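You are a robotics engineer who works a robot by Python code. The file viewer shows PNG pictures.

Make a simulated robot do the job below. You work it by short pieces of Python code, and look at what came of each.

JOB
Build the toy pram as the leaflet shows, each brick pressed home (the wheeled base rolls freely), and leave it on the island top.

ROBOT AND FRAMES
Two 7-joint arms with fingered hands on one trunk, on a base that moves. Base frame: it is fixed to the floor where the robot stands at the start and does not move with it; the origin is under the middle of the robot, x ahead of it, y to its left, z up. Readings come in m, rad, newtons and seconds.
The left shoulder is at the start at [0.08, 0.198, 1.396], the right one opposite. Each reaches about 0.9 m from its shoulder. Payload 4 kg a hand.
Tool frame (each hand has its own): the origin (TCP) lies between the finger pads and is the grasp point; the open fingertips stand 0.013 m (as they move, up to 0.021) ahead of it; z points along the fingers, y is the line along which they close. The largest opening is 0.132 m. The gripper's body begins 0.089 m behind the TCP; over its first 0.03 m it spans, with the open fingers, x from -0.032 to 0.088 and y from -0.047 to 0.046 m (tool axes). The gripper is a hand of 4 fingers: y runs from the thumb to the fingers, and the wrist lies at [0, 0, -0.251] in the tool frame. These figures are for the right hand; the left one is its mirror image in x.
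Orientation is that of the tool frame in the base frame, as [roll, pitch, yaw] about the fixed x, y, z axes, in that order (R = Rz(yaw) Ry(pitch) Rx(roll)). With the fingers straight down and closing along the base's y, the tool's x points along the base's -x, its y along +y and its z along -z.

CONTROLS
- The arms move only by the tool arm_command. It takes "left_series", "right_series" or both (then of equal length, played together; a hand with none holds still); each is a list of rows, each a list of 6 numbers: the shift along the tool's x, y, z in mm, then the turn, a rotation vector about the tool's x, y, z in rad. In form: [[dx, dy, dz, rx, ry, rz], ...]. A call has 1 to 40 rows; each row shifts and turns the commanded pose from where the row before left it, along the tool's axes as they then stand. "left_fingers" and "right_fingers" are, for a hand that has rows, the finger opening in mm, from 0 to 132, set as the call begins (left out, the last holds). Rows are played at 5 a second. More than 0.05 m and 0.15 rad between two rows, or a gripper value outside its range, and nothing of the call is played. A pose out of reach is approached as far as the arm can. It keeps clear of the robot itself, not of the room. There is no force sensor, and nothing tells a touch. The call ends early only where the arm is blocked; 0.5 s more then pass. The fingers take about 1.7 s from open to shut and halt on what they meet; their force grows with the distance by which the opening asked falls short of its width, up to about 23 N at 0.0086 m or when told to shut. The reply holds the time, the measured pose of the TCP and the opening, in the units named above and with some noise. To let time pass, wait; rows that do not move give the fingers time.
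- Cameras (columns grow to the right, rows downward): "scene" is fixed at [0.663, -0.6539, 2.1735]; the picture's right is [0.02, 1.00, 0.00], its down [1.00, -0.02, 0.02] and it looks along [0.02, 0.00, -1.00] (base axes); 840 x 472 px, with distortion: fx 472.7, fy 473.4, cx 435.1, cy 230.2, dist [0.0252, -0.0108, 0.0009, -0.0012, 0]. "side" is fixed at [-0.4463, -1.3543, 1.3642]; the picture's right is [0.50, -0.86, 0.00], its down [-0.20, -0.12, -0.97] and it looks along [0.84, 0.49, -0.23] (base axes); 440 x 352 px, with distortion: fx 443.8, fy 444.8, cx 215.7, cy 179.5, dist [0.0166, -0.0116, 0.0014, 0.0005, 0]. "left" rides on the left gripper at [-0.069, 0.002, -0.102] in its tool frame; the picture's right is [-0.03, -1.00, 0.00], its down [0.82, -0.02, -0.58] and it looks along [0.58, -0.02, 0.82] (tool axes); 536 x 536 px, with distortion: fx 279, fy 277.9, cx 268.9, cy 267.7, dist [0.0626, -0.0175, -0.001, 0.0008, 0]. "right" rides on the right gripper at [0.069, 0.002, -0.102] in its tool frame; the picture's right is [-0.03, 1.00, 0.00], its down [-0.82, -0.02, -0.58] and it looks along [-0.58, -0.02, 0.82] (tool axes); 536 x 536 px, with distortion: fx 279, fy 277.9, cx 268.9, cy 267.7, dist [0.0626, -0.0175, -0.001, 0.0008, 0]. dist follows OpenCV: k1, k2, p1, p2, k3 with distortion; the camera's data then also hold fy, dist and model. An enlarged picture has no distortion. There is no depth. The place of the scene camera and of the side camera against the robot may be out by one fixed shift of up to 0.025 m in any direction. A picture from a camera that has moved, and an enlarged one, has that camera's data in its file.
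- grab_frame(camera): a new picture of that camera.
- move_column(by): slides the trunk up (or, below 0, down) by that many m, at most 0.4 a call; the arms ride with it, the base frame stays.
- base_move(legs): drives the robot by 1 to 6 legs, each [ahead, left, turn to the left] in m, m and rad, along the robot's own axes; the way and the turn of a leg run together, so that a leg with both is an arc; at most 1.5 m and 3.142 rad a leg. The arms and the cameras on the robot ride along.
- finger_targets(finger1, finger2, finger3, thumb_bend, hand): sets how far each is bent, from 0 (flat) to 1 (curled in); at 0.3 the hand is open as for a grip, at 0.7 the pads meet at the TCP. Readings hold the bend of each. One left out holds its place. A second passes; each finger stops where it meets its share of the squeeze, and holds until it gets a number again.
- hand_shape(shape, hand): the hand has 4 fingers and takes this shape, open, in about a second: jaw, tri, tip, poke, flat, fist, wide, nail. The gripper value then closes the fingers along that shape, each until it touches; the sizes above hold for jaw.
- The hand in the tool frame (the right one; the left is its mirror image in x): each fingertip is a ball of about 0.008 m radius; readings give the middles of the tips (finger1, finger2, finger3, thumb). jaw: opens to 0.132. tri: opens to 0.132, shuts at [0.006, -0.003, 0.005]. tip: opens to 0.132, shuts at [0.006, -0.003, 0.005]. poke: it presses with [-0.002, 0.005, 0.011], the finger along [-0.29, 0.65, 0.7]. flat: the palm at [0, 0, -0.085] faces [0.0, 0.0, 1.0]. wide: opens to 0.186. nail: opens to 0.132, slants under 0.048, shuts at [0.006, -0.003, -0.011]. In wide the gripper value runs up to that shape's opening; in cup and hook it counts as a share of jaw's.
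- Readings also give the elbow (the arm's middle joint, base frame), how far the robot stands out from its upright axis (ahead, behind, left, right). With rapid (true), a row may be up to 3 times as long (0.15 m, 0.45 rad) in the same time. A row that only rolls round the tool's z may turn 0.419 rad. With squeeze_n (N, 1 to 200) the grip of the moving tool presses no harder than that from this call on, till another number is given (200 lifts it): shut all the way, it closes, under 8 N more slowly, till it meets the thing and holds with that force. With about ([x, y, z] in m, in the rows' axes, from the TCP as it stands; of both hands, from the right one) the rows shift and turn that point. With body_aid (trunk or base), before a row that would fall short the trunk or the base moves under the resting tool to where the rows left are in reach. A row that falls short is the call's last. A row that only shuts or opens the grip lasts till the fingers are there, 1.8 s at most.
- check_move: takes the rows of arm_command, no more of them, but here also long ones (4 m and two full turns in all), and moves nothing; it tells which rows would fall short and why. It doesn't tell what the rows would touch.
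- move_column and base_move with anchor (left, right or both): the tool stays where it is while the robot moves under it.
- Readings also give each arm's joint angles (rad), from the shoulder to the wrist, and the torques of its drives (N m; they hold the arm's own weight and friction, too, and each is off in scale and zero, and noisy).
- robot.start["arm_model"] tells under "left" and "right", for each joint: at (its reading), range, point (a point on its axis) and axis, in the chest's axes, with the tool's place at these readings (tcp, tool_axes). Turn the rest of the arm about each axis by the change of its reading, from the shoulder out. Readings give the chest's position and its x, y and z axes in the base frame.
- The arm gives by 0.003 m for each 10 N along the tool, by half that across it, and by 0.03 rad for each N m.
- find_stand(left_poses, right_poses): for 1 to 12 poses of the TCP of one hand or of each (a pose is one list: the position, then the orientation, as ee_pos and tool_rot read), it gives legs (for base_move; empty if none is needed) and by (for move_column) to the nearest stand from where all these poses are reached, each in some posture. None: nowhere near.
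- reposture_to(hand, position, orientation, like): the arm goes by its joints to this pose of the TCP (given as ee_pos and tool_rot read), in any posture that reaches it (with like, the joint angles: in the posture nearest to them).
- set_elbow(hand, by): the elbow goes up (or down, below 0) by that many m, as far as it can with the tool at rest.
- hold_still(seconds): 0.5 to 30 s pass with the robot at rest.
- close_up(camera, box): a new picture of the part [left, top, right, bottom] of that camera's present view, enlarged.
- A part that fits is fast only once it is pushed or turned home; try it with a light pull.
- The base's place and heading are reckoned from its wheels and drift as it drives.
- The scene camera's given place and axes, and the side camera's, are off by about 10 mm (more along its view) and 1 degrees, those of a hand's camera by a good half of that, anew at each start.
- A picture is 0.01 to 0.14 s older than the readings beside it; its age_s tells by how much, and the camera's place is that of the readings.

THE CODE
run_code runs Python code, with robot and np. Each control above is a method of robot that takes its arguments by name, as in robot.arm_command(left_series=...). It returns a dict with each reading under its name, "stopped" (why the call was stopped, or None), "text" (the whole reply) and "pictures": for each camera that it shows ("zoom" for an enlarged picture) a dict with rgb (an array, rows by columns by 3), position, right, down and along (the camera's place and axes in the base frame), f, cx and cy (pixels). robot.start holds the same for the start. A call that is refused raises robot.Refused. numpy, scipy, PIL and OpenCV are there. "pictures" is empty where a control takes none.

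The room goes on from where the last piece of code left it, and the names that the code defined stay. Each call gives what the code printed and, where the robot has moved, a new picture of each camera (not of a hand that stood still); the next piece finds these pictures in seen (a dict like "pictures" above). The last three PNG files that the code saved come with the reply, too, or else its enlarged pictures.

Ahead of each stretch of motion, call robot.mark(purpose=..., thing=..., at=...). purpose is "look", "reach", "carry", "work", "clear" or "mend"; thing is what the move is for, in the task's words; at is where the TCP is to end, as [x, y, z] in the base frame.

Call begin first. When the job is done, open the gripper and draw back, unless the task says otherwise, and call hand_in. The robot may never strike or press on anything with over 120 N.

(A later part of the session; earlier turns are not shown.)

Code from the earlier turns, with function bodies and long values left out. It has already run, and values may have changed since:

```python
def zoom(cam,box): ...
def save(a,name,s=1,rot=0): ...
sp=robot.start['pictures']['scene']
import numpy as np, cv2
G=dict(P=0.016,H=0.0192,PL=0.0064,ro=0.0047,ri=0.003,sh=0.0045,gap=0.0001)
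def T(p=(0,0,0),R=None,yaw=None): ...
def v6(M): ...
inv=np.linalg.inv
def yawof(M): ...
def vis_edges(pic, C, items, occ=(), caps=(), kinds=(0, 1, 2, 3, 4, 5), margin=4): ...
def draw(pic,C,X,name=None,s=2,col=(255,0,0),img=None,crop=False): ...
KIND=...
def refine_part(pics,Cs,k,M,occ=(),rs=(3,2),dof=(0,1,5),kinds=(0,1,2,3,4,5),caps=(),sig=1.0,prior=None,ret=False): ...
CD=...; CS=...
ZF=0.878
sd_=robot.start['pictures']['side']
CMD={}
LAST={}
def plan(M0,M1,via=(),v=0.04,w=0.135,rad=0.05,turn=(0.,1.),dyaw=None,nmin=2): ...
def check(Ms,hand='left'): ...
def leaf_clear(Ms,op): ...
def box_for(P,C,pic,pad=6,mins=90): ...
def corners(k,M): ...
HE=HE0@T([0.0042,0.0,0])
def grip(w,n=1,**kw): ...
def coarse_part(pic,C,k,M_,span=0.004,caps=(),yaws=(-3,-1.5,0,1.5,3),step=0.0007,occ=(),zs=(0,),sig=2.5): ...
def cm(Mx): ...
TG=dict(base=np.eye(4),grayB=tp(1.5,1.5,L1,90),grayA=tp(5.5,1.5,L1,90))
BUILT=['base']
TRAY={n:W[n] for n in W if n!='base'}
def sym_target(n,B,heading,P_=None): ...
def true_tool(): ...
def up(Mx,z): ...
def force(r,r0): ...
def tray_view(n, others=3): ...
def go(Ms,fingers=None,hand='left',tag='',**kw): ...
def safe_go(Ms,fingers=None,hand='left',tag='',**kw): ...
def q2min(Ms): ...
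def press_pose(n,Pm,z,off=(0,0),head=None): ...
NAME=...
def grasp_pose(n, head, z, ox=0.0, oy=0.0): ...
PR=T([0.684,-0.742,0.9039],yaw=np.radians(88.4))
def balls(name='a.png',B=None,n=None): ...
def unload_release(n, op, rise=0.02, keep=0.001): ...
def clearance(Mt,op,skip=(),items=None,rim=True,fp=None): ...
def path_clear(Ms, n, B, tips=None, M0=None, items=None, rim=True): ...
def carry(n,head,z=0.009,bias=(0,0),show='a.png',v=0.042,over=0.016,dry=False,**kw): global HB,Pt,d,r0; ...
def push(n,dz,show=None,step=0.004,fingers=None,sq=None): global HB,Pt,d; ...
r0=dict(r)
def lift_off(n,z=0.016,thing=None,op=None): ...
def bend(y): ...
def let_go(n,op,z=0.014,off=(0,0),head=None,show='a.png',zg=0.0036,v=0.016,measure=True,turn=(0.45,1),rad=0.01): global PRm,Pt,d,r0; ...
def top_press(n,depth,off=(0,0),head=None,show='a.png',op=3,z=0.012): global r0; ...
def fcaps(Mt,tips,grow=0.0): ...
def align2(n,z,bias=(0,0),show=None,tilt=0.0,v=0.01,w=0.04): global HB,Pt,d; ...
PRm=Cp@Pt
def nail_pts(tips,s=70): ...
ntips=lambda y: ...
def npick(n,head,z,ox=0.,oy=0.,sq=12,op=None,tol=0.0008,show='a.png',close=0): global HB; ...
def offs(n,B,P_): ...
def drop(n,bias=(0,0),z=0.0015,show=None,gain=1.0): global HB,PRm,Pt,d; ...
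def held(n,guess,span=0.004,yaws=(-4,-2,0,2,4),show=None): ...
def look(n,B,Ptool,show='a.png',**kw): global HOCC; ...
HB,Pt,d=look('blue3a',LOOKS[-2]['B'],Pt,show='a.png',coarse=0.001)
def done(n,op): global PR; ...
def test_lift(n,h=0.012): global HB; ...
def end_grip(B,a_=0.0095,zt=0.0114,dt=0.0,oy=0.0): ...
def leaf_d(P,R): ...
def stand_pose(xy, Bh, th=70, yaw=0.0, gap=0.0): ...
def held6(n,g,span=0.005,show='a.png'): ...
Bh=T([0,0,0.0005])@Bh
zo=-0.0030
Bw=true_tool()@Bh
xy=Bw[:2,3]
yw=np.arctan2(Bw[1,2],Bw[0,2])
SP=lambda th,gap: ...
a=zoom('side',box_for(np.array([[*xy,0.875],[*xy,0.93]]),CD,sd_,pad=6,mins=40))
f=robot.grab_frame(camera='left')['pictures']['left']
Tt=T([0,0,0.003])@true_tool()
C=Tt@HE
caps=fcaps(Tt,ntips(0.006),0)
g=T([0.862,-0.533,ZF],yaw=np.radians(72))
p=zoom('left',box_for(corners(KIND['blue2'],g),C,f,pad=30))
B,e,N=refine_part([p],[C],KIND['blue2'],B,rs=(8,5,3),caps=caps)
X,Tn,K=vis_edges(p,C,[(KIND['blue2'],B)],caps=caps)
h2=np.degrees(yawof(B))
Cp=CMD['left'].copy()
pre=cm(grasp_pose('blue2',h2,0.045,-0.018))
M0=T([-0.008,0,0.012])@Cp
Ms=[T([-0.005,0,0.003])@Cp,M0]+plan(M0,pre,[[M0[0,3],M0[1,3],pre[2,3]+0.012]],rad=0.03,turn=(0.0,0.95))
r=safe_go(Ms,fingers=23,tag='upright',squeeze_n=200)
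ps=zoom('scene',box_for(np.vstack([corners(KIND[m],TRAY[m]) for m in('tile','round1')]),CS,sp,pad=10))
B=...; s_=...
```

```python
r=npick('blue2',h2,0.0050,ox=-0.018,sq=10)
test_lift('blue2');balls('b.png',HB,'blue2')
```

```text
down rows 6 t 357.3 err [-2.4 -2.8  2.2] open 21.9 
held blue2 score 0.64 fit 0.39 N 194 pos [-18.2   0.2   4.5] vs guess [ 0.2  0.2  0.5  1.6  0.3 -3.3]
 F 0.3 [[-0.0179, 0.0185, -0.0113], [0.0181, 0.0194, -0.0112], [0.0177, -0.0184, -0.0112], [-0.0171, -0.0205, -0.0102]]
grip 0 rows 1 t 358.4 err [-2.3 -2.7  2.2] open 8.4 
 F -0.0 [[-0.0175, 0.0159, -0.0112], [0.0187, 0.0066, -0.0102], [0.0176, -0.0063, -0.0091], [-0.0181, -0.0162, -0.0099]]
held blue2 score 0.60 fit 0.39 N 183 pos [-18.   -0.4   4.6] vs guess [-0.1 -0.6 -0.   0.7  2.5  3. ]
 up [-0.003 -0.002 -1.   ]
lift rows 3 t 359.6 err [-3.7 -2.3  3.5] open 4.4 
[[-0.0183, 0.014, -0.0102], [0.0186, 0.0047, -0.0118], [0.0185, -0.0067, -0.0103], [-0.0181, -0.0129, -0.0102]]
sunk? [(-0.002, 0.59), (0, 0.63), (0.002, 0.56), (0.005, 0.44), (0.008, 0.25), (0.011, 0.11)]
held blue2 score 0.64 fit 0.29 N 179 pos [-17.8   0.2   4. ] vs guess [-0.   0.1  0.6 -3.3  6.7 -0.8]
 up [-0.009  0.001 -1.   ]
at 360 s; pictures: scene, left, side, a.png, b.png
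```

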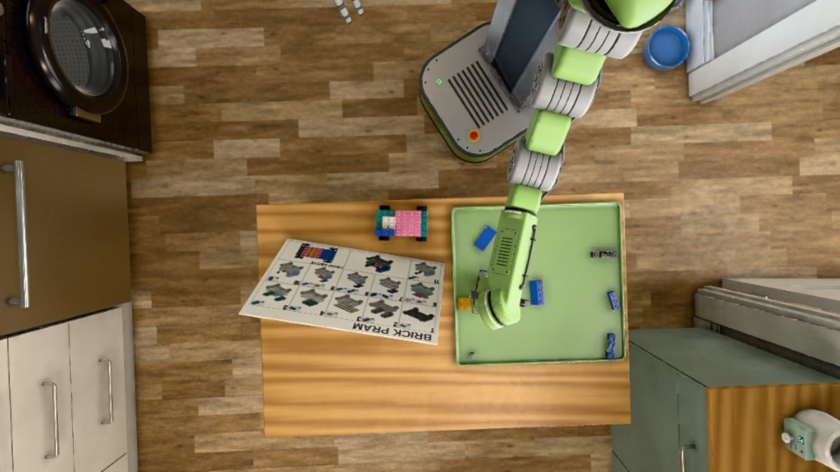

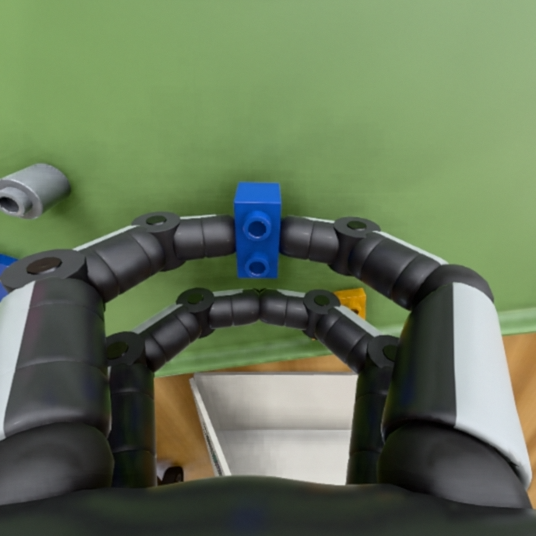

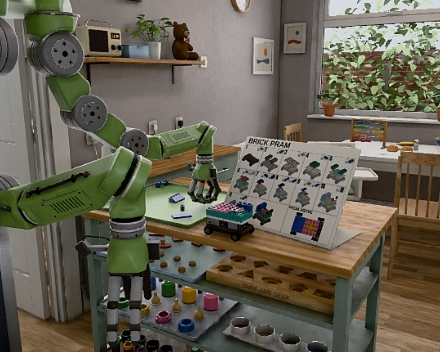

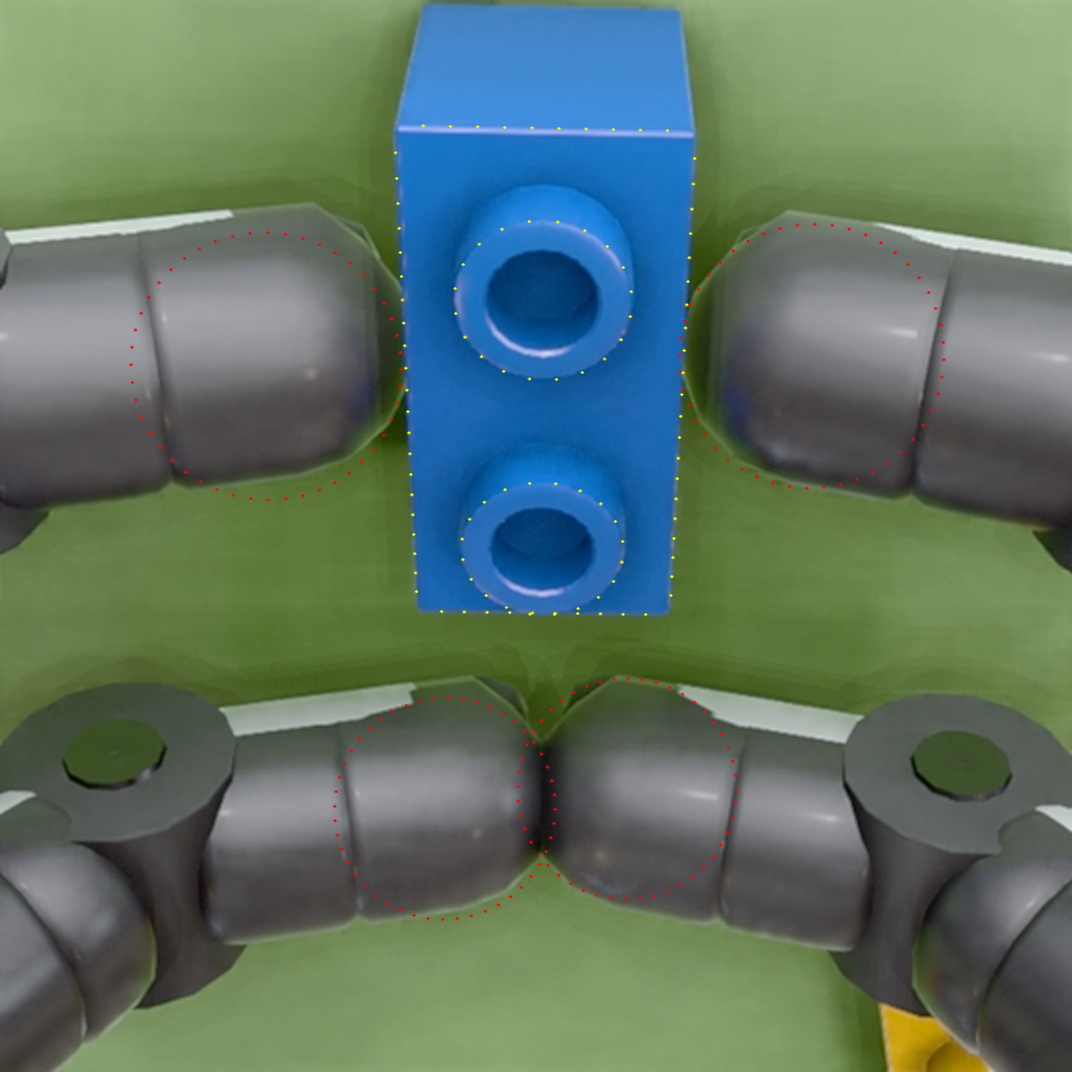

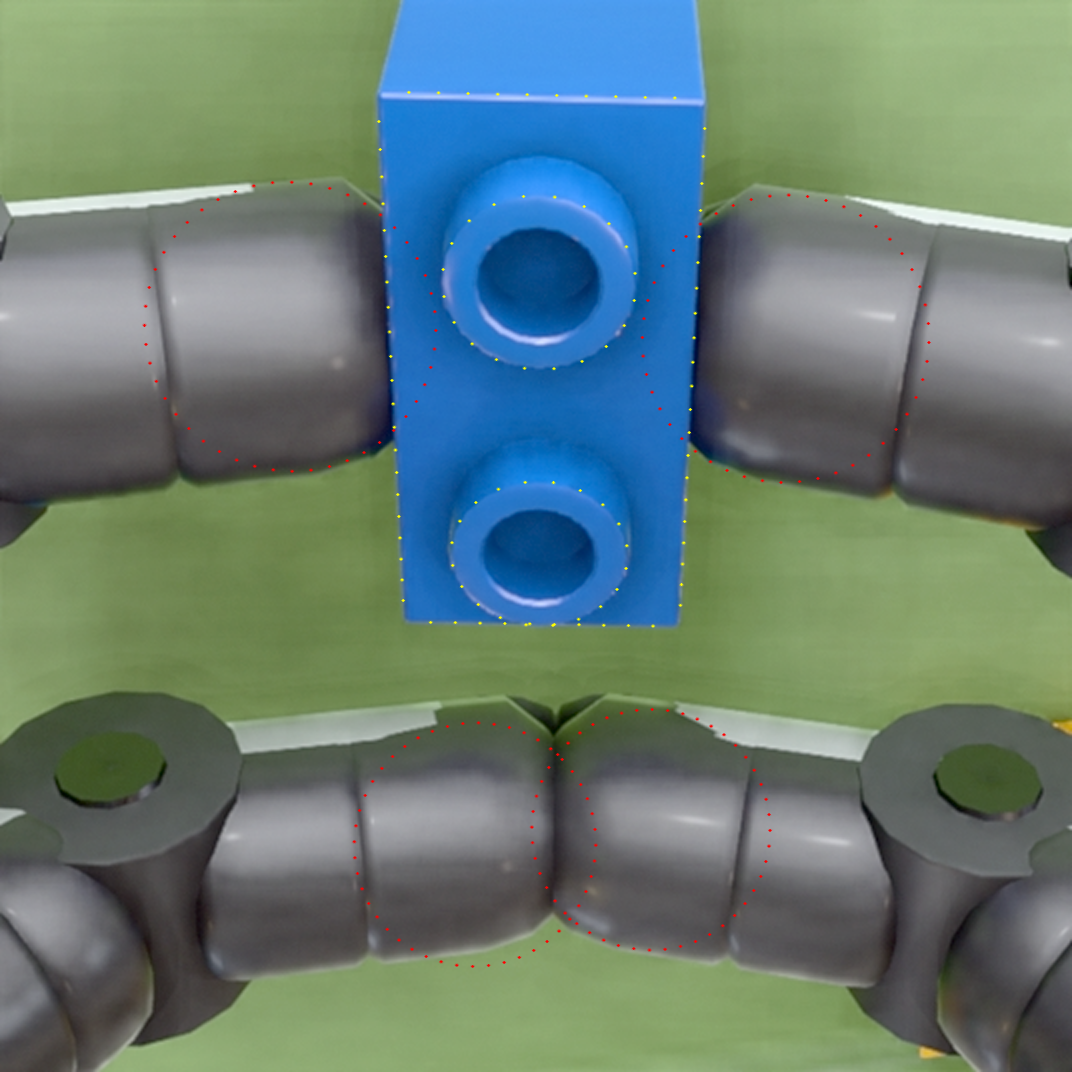

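```python
sym_target('blue2',HB,-3);its={m:PR@TG[m] for m in BUILT}
for zh in(0.004,0.0055,0.0065,0.0075):
    Bx=HB.copy();Bx[2,3]=zh
    print(zh,[clearance(PR@T([0,0,z])@TG['blue2']@inv(Bx),0,items=its,rim=False,fp=nail_pts([[-0.018,0.0135,-0.0103],[0.018,0.005,-0.011],[0.018,-0.006,-0.011],[-0.018,-0.0135,-0.0103]])) for z in(0.0035,)])
```

```text
0.004 [{'teal2': 3.9, 'white22': -1.4}]
0.0055 [{'teal2': 5.2, 'white22': -0.4}]
0.0065 [{'white22': 0.6}]
0.0075 [{'white22': 1.6}]
at 360 s; pictures: none, as the robot has not moved
```

```python
robot.mark(purpose='mend',thing=NAME['blue2'],at=[float(v) for v in up(CMD['left'],-0.0095)[:3,3]])
Cp=CMD['left'].copy();r=go([up(Cp,-0.007),up(Cp,-0.0122)],tag='set back')
r=grip(20,squeeze_n=200);r=go([up(CMD['left'],0.0025)],tag='higher')
HB,p=held('blue2',T([0,0,0.0028])@HB,span=0.003)
if abs(HB[2,3]-0.0071)>0.0007: r=go([up(CMD['left'],0.0071-HB[2,3])],tag='height');HB[2,3]=0.0071
r=grip(0,squeeze_n=10);HB,p=held('blue2',HB,span=0.002)
test_lift('blue2');balls('b.png',HB,'blue2')
```

```text
set back rows 2 t 360.5 err [-1.9 -1.2  1.8] open 4.4 
grip 20 rows 1 t 361.9 err [-1.8 -1.5  1.6] open 19.4 
higher rows 1 t 362.4 err [-0.5 -2.5  1.7] open 19.4 
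held blue2 score 0.65 fit 0.37 N 190 pos [-18.4   0.4   6.5] vs guess [ 0.6  0.2  0.3  0.1 -8.2  0.6]
grip 0 rows 1 t 363.3 err [-0.4 -2.5  1.8] open 8.5 
held blue2 score 0.69 fit 0.37 N 176 pos [-18.4  -0.7   6.6] vs guess [ 0.  -1.2 -0.1 -0.5  1.   2. ]
lift rows 3 t 364.3 err [-1.1 -1.3  2.8] open 5.9 
[[-0.0179, 0.0126, -0.0111], [0.018, 0.0053, -0.0117], [0.0182, -0.0051, -0.0116], [-0.0182, -0.0133, -0.0115]]
sunk? [(-0.002, 0.58), (0, 0.61), (0.002, 0.6), (0.005, 0.47), (0.008, 0.23), (0.011, 0.12)]
held blue2 score 0.58 fit 0.30 N 173 pos [-18.2  -0.4   5.8] vs guess [-0.  -0.2  0.7 -1.   4.9 -1.8]
 up [-0.007  0.002 -1.   ]
at 364 s; pictures: scene, side, b.png
```

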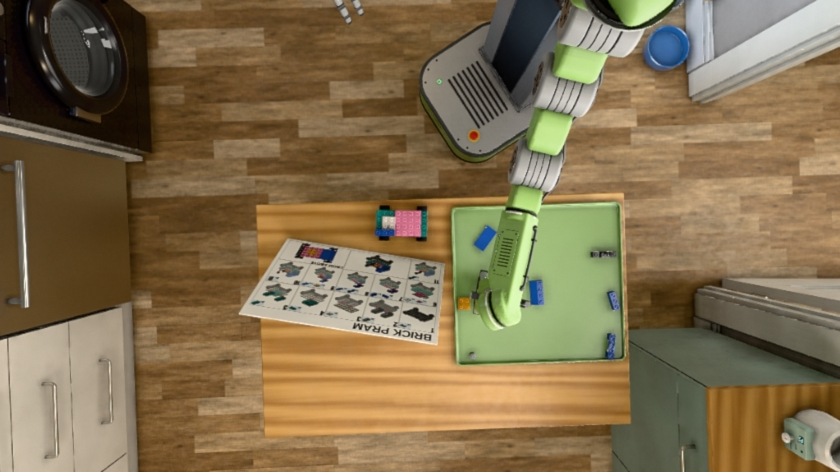

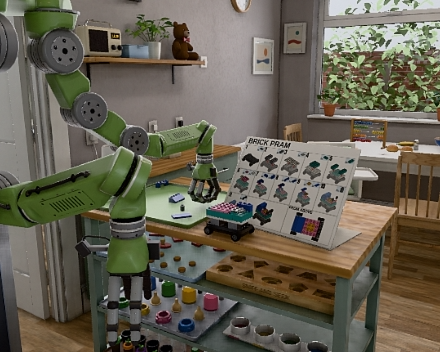

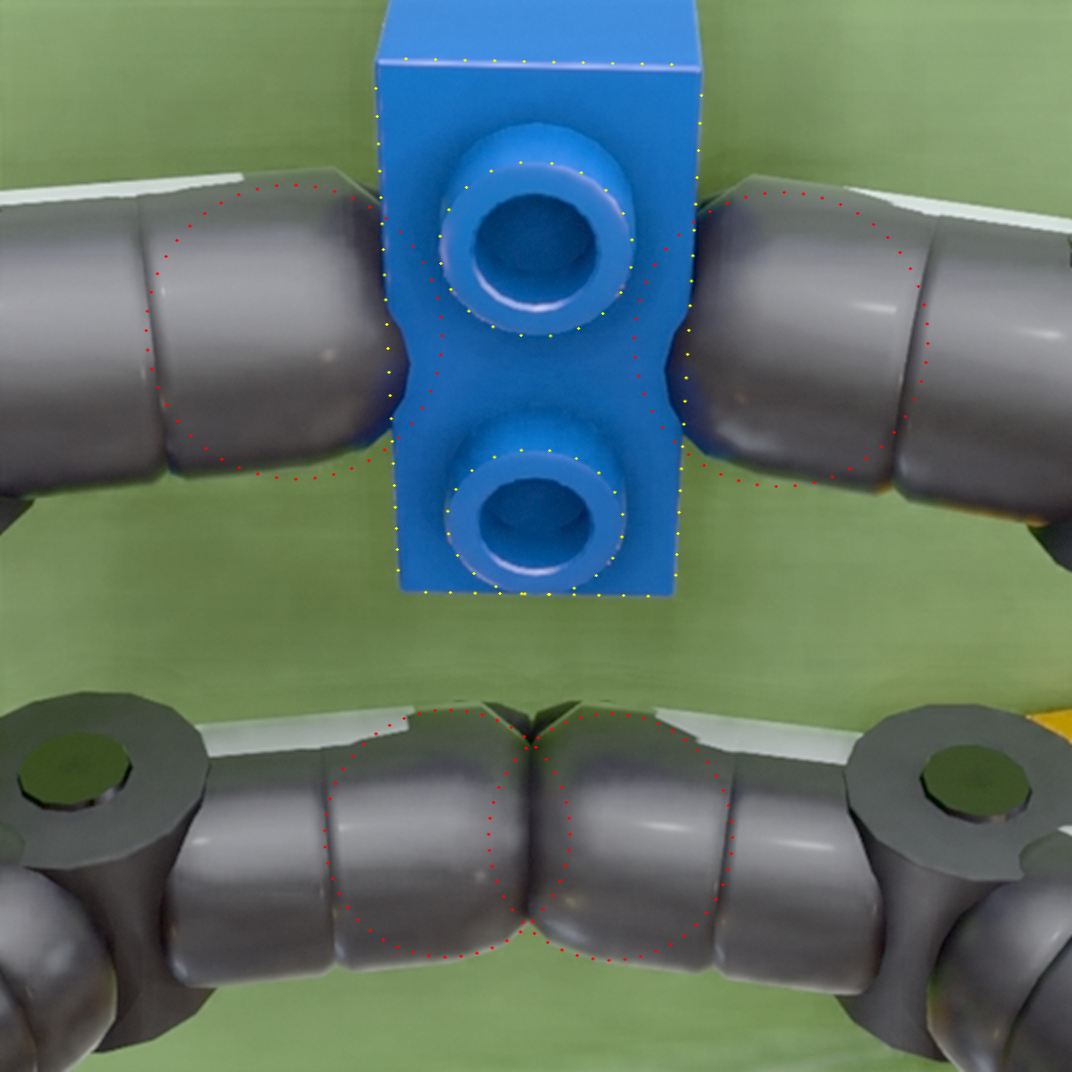

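```python
r=carry('blue2',-3,z=0.0115,bias=(-0.004,0.004));print(np.round(d*1000,2),r['left_fingertips'])
```

```text
scene pram: score 0.65 fit 0.26/2541 [ 0.6678 -0.7513  0.9021] 85.17
rows 15 leaflet 0.05 q2 -0.05 heading -4.8
 gaps [(13, {'blue3a': 4.3}), (14, {'blue3a': 4.2})]
hover blue2 rows 15 t 368.4 err [-0.1 -1.9  4.7] open 5.6 
held blue2 score 0.58 fit 0.33 N 171 pos [-18.4  -0.4   5.8] vs guess [ 0.2  0.   0.  -3.1 -4.1  0.9]
pram 0.66 fit 0.39/1737 sd [0.11 0.04 0.09] | OFF mm [-3.4   1.83 13.56] mrad [-3.1  7.7  0.3]
   JOINT mm [-3.24  1.64 13.64] mrad [-3.8  3.8 -0.9]
 true-cmd [-0.1 -1.5  1.8]
[-3.32  1.74 13.6  -3.44  5.73 -0.31] [[-0.0179, 0.0126, -0.0111], [0.018, 0.0053, -0.0117], [0.0182, -0.0051, -0.0116], [-0.0182, -0.0133, -0.0115]]
at 368 s; pictures: scene, left, side, a.png
```

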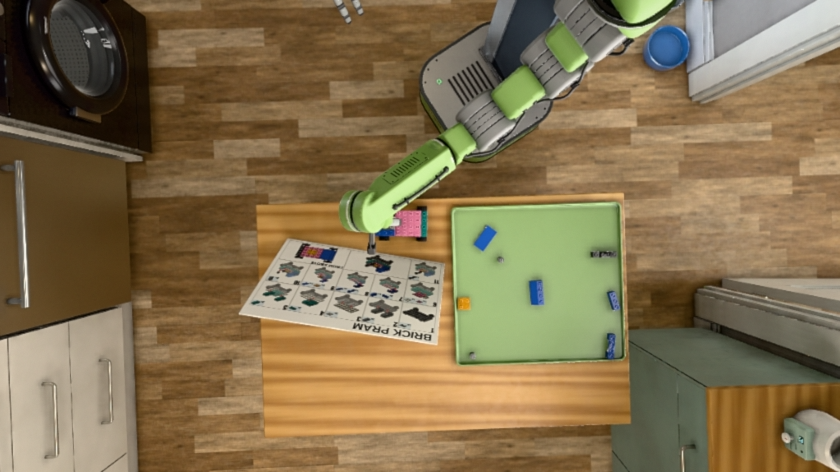

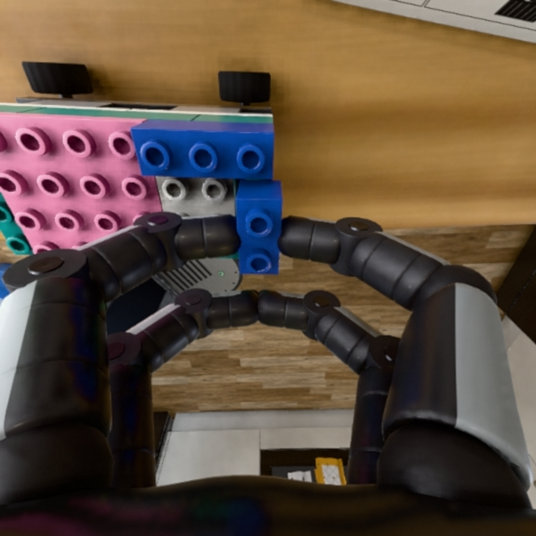

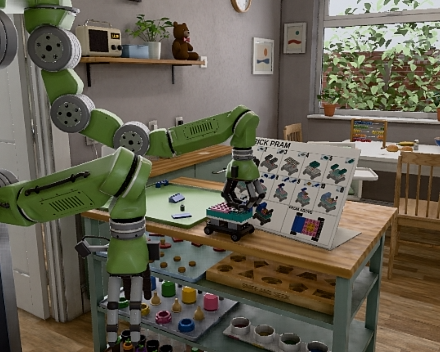

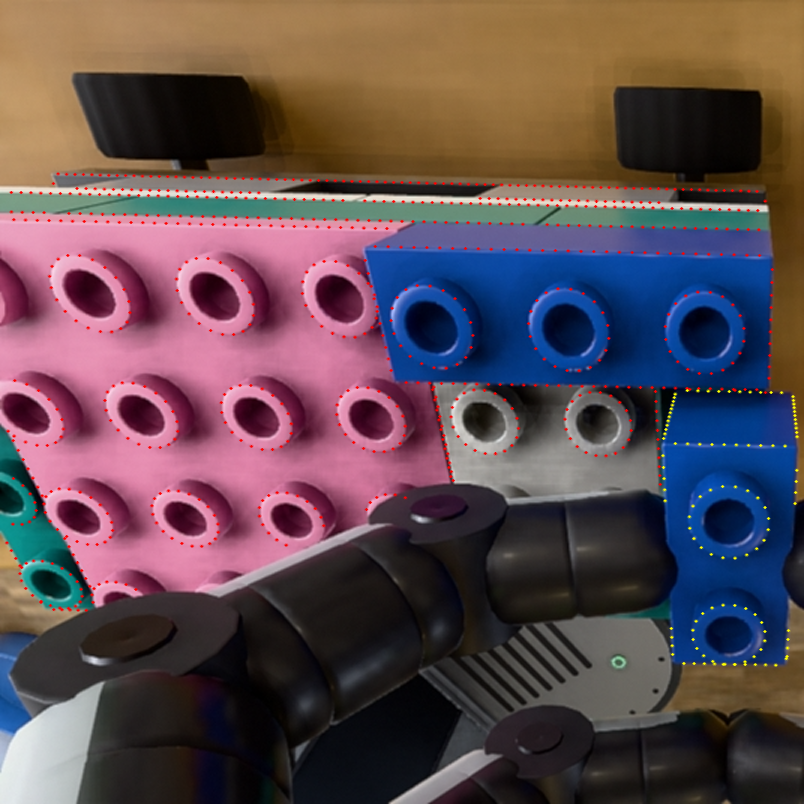

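```python
import inspect
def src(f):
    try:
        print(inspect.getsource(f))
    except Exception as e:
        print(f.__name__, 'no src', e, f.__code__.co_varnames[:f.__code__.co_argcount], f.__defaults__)
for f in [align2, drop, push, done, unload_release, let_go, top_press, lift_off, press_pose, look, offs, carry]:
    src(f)
```

```text
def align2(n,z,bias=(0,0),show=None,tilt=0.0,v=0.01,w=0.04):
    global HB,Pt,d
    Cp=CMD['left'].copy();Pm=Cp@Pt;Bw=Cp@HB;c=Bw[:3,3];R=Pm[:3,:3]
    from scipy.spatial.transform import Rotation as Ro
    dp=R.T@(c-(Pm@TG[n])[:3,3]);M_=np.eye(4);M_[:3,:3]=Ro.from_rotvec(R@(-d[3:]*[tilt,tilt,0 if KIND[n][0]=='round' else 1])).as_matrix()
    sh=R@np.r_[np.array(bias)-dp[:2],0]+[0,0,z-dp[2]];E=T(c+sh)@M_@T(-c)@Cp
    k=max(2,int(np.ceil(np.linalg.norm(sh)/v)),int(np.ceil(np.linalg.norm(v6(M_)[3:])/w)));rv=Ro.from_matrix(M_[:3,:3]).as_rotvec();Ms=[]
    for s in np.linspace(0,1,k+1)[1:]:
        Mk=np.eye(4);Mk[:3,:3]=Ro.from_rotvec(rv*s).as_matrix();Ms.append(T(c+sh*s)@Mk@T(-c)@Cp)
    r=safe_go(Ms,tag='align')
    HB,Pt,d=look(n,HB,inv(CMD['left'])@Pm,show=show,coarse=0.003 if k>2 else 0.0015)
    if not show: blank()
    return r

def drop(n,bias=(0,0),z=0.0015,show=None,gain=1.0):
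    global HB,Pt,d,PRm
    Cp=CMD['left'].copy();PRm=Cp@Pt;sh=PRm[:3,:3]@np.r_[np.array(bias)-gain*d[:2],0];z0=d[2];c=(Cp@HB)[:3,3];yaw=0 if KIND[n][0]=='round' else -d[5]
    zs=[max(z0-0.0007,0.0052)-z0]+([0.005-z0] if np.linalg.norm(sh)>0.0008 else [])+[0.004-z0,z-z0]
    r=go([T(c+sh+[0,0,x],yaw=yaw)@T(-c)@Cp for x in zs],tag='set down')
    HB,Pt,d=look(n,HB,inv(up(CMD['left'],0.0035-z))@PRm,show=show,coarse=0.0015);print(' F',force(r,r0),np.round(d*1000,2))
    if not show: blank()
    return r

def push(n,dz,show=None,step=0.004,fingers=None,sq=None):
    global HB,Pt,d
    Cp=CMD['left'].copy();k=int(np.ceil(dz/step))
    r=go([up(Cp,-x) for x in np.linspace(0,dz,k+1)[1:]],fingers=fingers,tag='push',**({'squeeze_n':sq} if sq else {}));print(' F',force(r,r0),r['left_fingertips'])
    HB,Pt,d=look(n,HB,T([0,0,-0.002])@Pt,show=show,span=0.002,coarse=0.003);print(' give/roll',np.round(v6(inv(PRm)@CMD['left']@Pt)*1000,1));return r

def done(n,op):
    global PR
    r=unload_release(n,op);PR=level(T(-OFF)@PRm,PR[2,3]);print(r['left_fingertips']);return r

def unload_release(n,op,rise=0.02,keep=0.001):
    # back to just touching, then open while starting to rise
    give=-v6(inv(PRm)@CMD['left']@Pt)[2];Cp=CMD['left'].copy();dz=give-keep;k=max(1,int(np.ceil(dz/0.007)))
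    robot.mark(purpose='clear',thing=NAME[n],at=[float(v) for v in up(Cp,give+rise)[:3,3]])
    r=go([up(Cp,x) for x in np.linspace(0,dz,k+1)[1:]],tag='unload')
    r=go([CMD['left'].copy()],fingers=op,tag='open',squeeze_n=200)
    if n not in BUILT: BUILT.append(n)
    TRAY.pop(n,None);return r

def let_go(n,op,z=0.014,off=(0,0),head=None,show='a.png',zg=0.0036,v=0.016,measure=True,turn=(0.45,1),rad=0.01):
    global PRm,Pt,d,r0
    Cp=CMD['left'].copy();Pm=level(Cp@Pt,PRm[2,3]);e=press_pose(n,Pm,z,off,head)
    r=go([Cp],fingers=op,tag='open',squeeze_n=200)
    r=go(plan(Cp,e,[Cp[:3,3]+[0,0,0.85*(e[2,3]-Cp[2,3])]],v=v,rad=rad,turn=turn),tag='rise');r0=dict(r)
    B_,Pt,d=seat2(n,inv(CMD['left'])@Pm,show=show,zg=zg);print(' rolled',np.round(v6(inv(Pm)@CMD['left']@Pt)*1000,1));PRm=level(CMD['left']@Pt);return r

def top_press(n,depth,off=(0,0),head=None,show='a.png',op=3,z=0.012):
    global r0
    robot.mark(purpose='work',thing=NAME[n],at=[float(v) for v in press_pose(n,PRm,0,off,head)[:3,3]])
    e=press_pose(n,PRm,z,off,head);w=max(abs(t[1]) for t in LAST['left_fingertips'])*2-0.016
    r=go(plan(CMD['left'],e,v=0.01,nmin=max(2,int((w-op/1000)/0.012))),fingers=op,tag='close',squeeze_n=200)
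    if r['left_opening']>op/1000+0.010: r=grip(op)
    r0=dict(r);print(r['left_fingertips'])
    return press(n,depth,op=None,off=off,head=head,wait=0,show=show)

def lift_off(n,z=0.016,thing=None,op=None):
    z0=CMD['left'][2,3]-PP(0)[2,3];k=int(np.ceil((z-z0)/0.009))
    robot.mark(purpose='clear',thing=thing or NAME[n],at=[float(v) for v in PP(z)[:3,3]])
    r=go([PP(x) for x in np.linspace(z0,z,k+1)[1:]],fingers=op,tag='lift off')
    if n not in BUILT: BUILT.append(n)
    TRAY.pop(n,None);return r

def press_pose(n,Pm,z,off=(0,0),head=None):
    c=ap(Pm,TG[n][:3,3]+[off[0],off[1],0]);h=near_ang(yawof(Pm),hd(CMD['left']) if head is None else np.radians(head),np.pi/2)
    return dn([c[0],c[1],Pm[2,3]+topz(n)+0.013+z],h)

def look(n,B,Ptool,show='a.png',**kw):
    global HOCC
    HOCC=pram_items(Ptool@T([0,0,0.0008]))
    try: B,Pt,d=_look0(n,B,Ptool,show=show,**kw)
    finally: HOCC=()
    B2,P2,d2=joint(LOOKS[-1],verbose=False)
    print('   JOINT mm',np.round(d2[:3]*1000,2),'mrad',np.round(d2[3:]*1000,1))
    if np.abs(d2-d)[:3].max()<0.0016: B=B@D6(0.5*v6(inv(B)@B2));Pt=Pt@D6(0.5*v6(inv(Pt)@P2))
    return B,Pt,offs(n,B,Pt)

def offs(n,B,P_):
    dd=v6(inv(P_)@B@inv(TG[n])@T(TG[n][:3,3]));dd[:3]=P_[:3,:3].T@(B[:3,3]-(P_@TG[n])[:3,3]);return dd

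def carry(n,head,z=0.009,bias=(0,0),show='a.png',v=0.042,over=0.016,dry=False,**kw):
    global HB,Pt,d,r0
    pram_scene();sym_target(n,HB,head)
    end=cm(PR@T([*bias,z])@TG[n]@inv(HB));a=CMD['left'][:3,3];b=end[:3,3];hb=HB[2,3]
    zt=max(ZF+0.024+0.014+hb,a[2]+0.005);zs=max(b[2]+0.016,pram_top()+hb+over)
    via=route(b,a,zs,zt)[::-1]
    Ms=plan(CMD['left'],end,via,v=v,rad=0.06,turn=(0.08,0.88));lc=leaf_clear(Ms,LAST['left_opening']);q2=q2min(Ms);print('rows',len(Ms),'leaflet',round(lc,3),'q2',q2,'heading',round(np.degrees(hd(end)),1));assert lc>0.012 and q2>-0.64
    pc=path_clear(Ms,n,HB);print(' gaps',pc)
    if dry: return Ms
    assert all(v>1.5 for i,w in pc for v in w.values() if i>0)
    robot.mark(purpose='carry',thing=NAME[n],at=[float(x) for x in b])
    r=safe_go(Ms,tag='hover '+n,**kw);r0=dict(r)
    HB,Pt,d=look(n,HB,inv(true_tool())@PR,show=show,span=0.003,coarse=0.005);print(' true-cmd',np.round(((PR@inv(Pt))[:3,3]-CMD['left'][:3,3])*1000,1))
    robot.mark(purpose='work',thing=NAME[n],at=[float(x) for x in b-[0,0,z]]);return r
at 368 s; pictures: none, as the robot has not moved
```

```python
from PIL import Image
r_=robot.grab_frame(camera='left'); Image.fromarray(r_['pictures']['left']['rgb']).resize((1072,1072)).save('a.png')
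r_=robot.grab_frame(camera='scene'); Image.fromarray(r_['pictures']['scene']['rgb']).resize((1680,944)).save('b.png')
r_=robot.grab_frame(camera='side'); Image.fromarray(r_['pictures']['side']['rgb']).resize((880,704)).save('c.png')
print(np.round(d*1000,2), np.round(HB[:3,3]*1000,1), LAST['left_fingertips'], LAST['left_opening'])
```

```text
[-3.32  1.74 13.6  -3.44  5.73 -0.31] [-18.5  -0.4   5.6] [[-0.0179, 0.0126, -0.0111], [0.018, 0.0053, -0.0117], [0.0182, -0.0051, -0.0116], [-0.0182, -0.0133, -0.0115]] 0.0056
at 368 s; pictures: a.png, b.png, c.png
```

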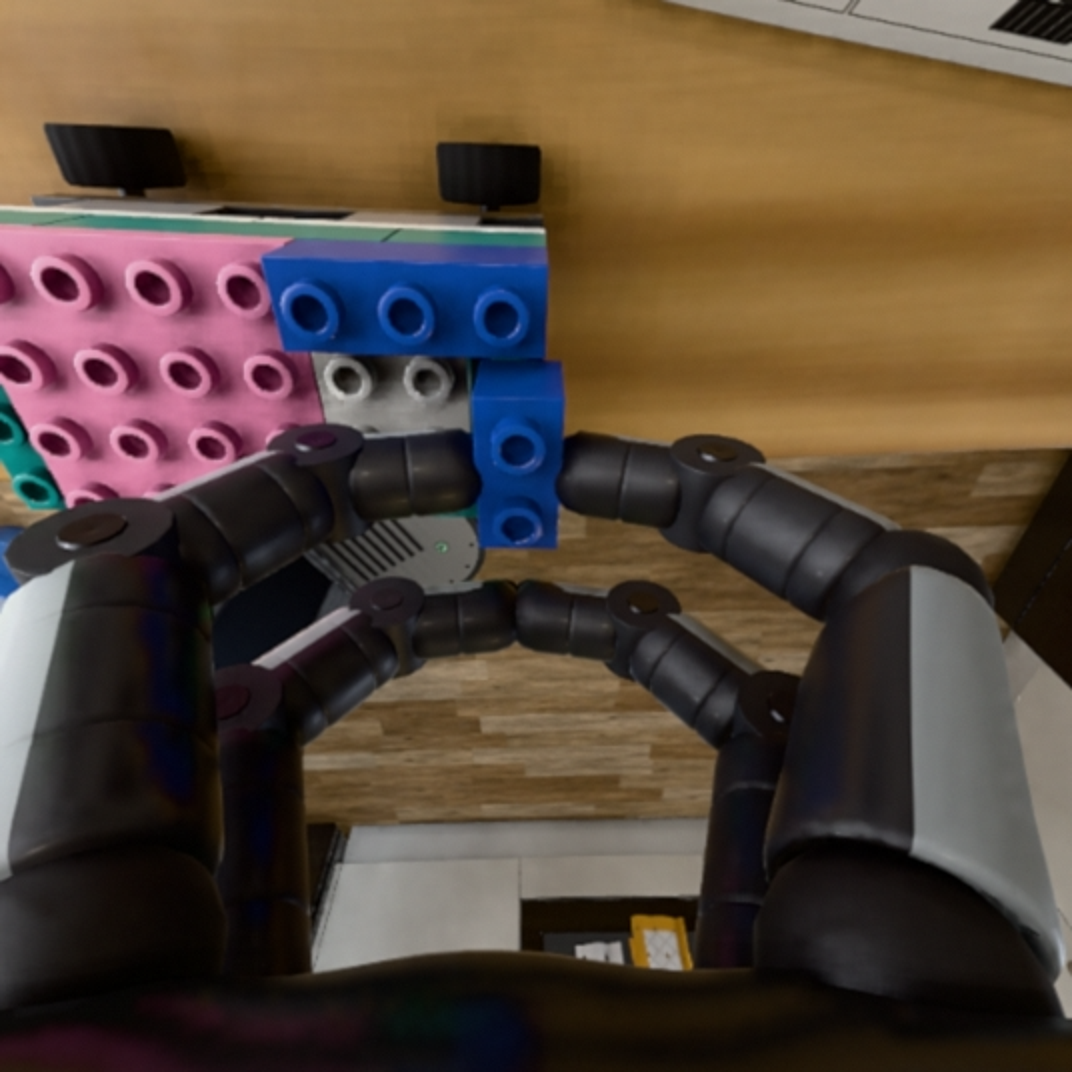

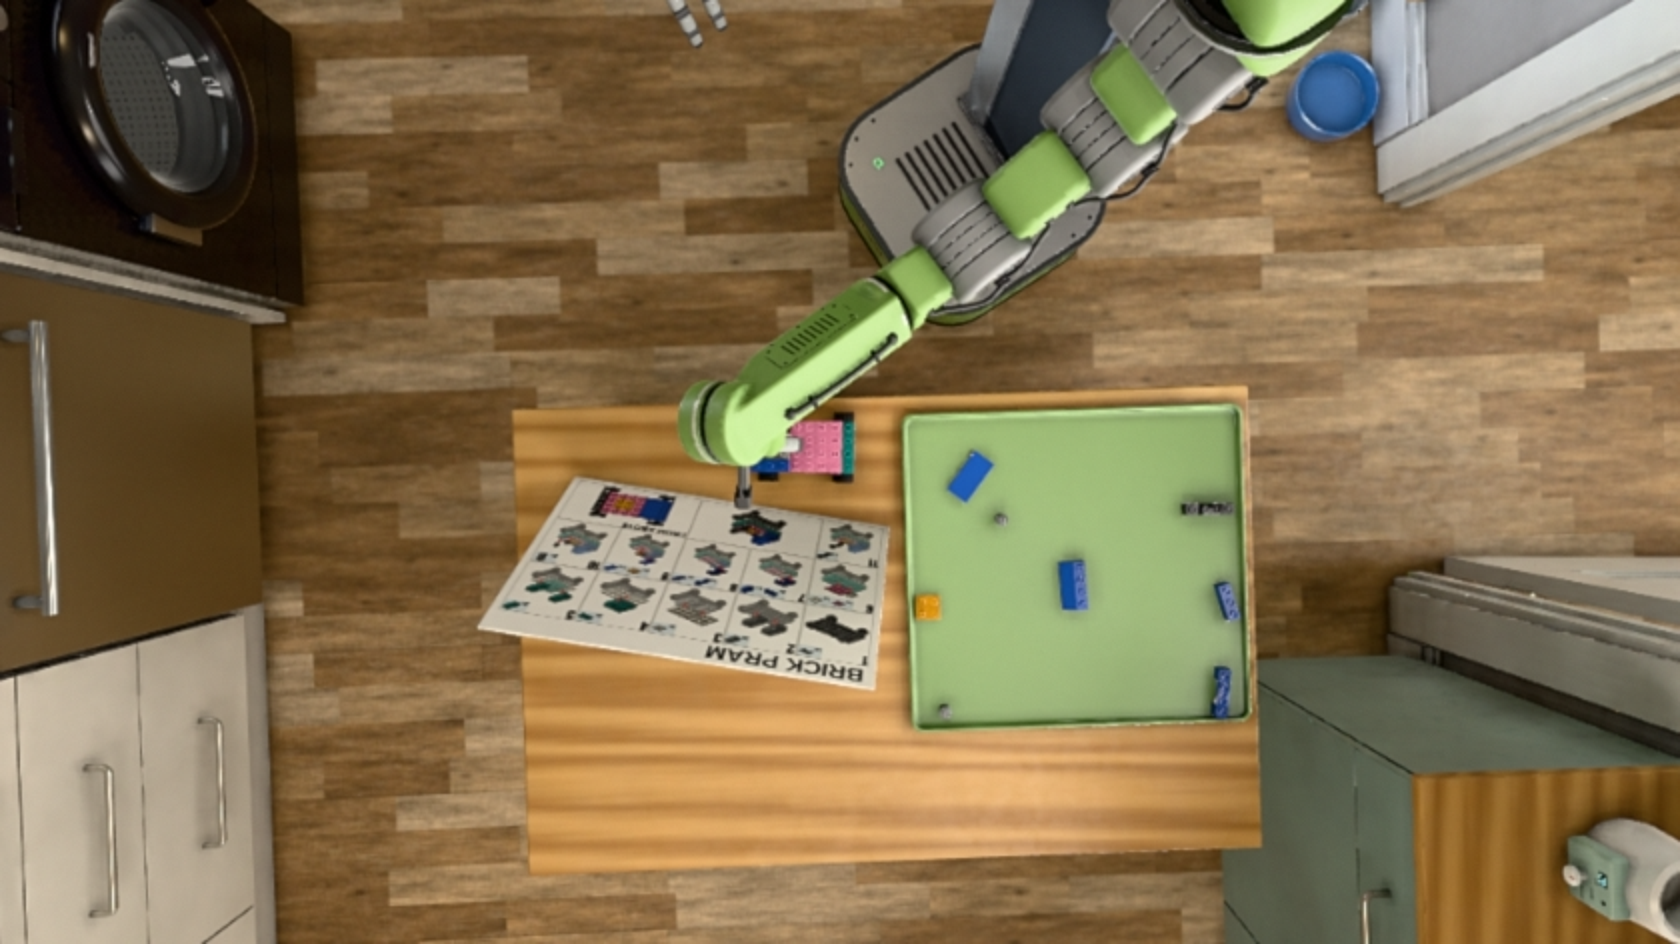

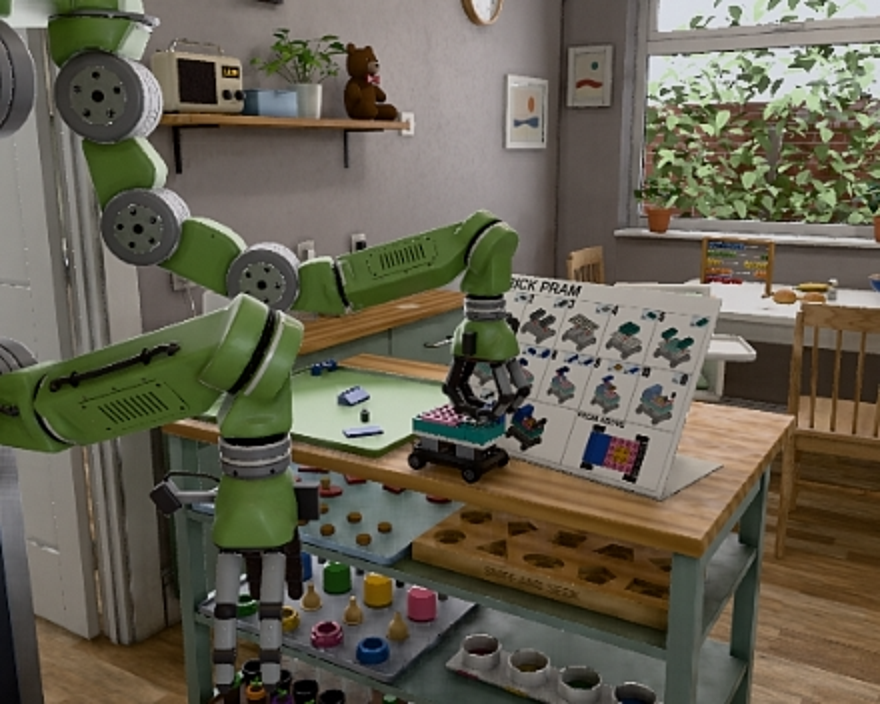

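```python
r=align2('blue2',0.0060,bias=(-0.001,0.001),show='a.png',tilt=0.6)
print(np.round(d*1000,2), r['left_fingertips'], force(r,r0))
```

```text
align rows 2 t 369.5 err [-0.9 -3.3  4.2] open 5.6 
held blue2 score 0.67 fit 0.36 N 157 pos [-18.   -0.2   6.2] vs guess [-0.5  0.1 -0.6  6.7  8.2  0. ]
pram 0.68 fit 0.39/1634 sd [0.09 0.04 0.07] | OFF mm [-0.59  1.47  5.08] mrad [ 5.6 -8.3  0.2]
   JOINT mm [-0.46  0.74  5.72] mrad [ -4.7 -12.1   0.6]
[ -0.53   1.1    5.4    0.47 -10.21   0.4 ] [[-0.0179, 0.0126, -0.0111], [0.018, 0.0053, -0.0117], [0.0182, -0.0051, -0.0116], [-0.0182, -0.0133, -0.0115]] 0.2
at 369 s; pictures: scene, left, side, a.png
```

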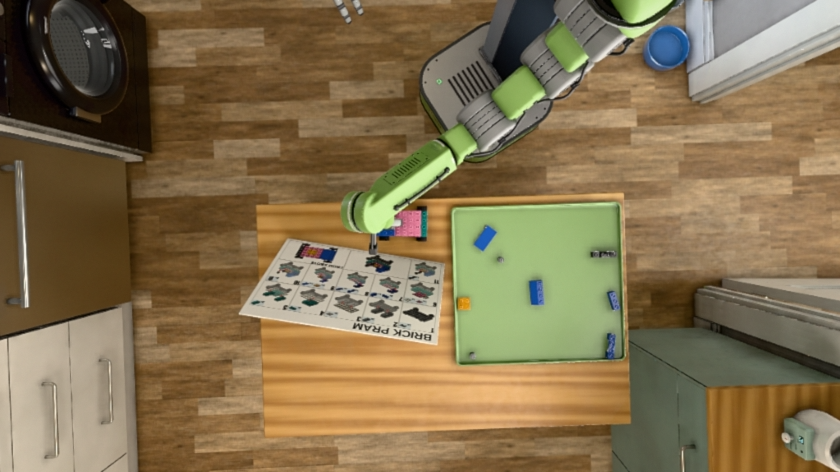

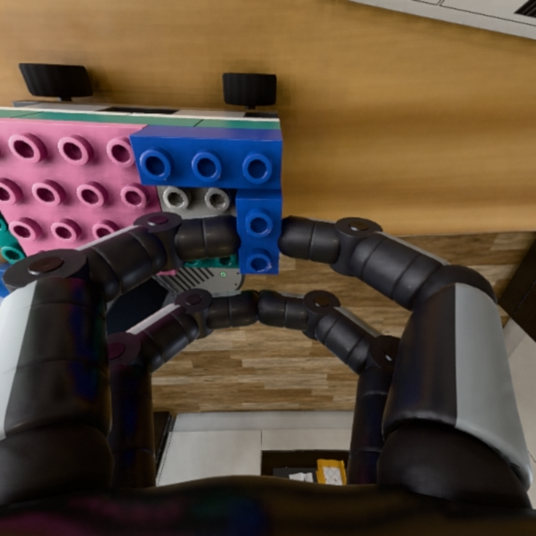

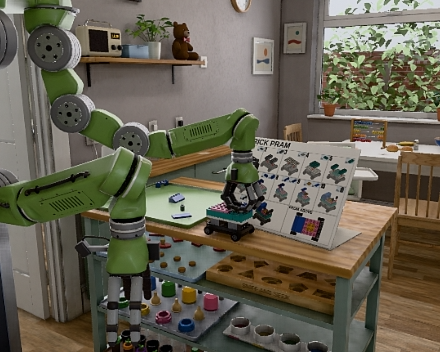

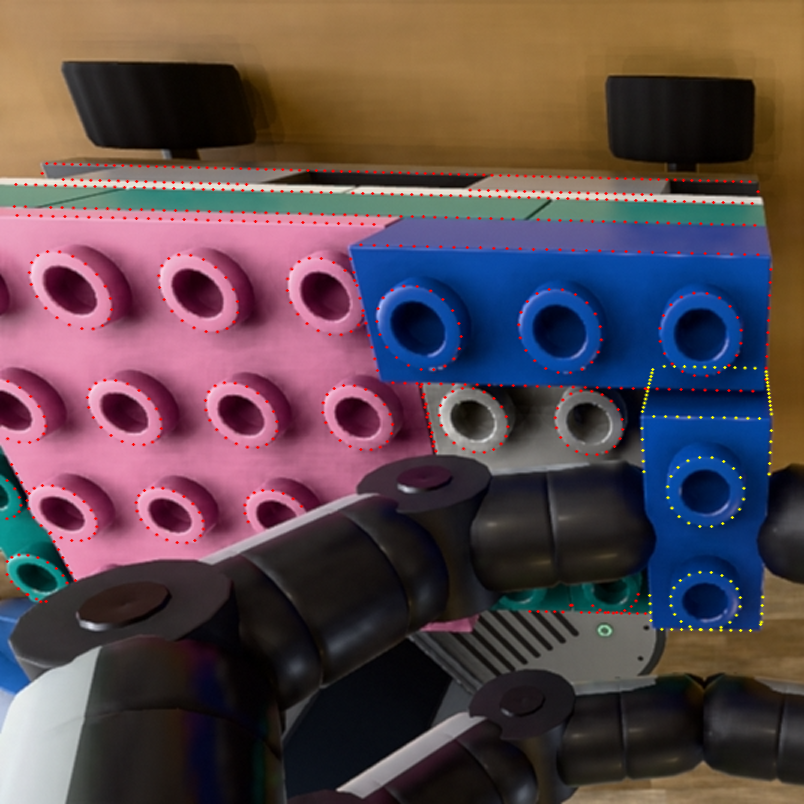

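```python
r=drop('blue2',bias=(0,0.0001),z=0.002,show='a.png')
print(np.round(d*1000,2), r['left_fingertips'])
```

```text
set down rows 4 t 370.6 err [-0.4 -3.4  4.7] open 5.8 
held blue2 score 0.70 fit 0.44 N 143 pos [-18.   -0.3   5.7] vs guess [-0.5 -0.  -0.   1.6 13.6 -1. ]
pram 0.67 fit 0.40/1626 sd [0.09 0.04 0.07] | OFF mm [-0.76  0.41  3.5 ] mrad [ 12.6 -10.3  -0. ]
   JOINT mm [-0.59 -0.21  4.05] mrad [  4.6 -15.9  -0.1]
 F 1.9 [ -0.67   0.1    3.77   8.58 -13.11  -0.03]
[ -0.67   0.1    3.77   8.58 -13.11  -0.03] [[-0.0179, 0.0126, -0.0111], [0.018, 0.0053, -0.0117], [0.0182, -0.0051, -0.0116], [-0.0182, -0.0133, -0.0115]]
at 371 s; pictures: scene, side, a.png
```

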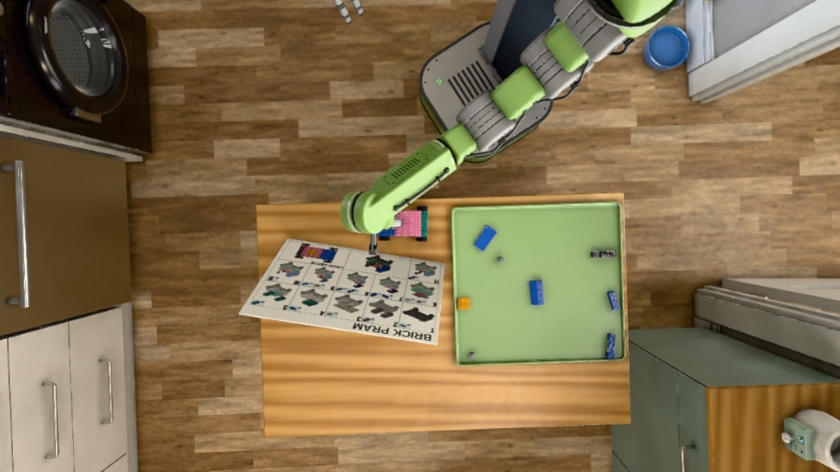

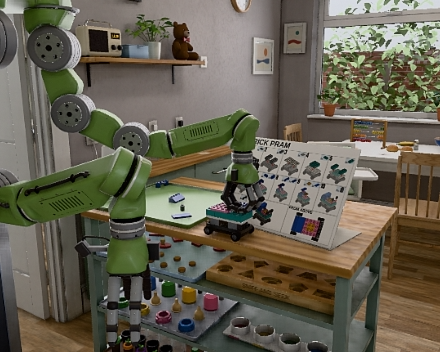

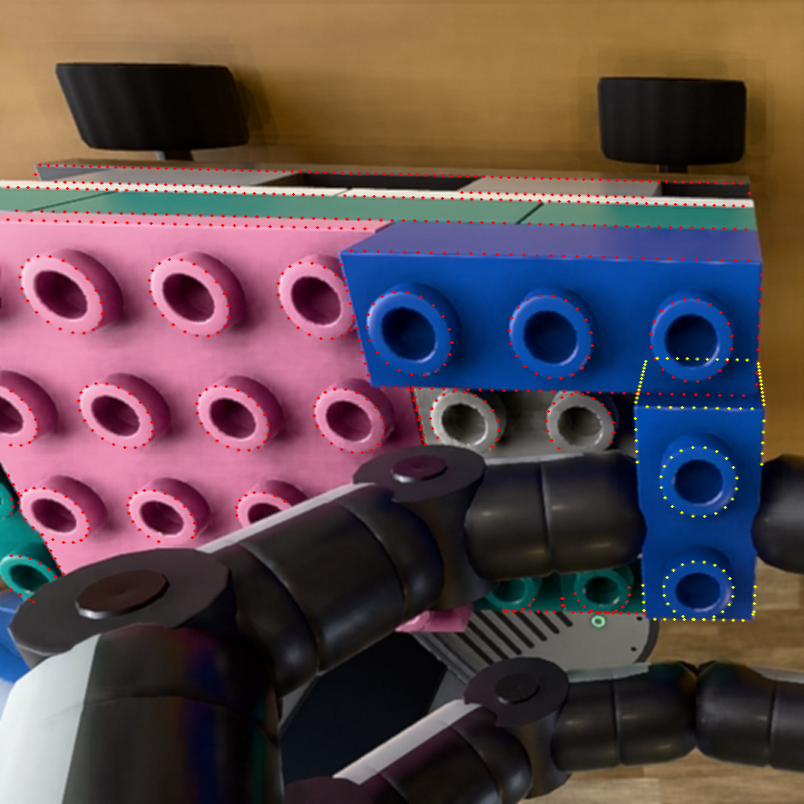

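```python
it={m:Pt@TG[m] for m in BUILT}
for dz in (0,0.001,0.002,0.003,0.0038):
    print(dz,clearance(T([0,0,dz]),0,items=it,rim=False,fp=nail_pts(LAST['left_fingertips'])))
print(G)
```

```text
0 {'white22': 0.4}
0.001 {'teal2': 5.4, 'white22': -0.6}
0.002 {'teal2': 4.6, 'white22': -0.7}
0.003 {'teal2': 3.7, 'white22': -1.2}
0.0038 {'teal2': 2.9, 'white22': -2.0}
{'P': 0.016, 'H': 0.0191, 'PL': 0.0063, 'ro': 0.00468, 'ri': 0.0029, 'sh': 0.0044, 'gap': 0.00012}
at 371 s; pictures: none, as the robot has not moved
```

```python
Cp=CMD['left'].copy();sh=PRm[:3,:3]@np.array([0.0009,0.0,0])
r=go([T(sh*0.6+[0,0,0.0022])@Cp,T(sh+[0,0,0.0022])@Cp,T(sh+[0,0,0.001])@Cp,T(sh+[0,0,-0.0005])@Cp],tag='nudge in')
HB,Pt,d=look('blue2',HB,Pt,show='a.png',coarse=0.0015);print(' F',force(r,r0),np.round(d*1000,2),r['left_fingertips'])
print('roll',np.round(v6(inv(PRm)@CMD['left']@Pt)*1000,1))
```

```text
nudge in rows 4 t 371.8 err [-1.2 -2.3  5.4] open 5.8 
held blue2 score 0.69 fit 0.42 N 146 pos [-18.   -0.3   5.6] vs guess [-0.3 -0.  -0.4 -1.6  3.1  0.8]
pram 0.67 fit 0.41/1616 sd [0.09 0.04 0.07] | OFF mm [-0.72  0.48  3.56] mrad [ 11.5 -10.7   1. ]
   JOINT mm [-0.58 -0.11  4.08] mrad [  4.9 -14.4  -0.2]
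 F 3.6 [ -0.65   0.18   3.82   8.21 -12.52   0.37] [[-0.018, 0.0131, -0.0124], [0.018, 0.0053, -0.0117], [0.0182, -0.0051, -0.0116], [-0.0182, -0.0133, -0.0115]]
roll [ 1.5  0.  -1.8  1.7 -0.4 -1.1]
at 372 s; pictures: scene, side, a.png
```

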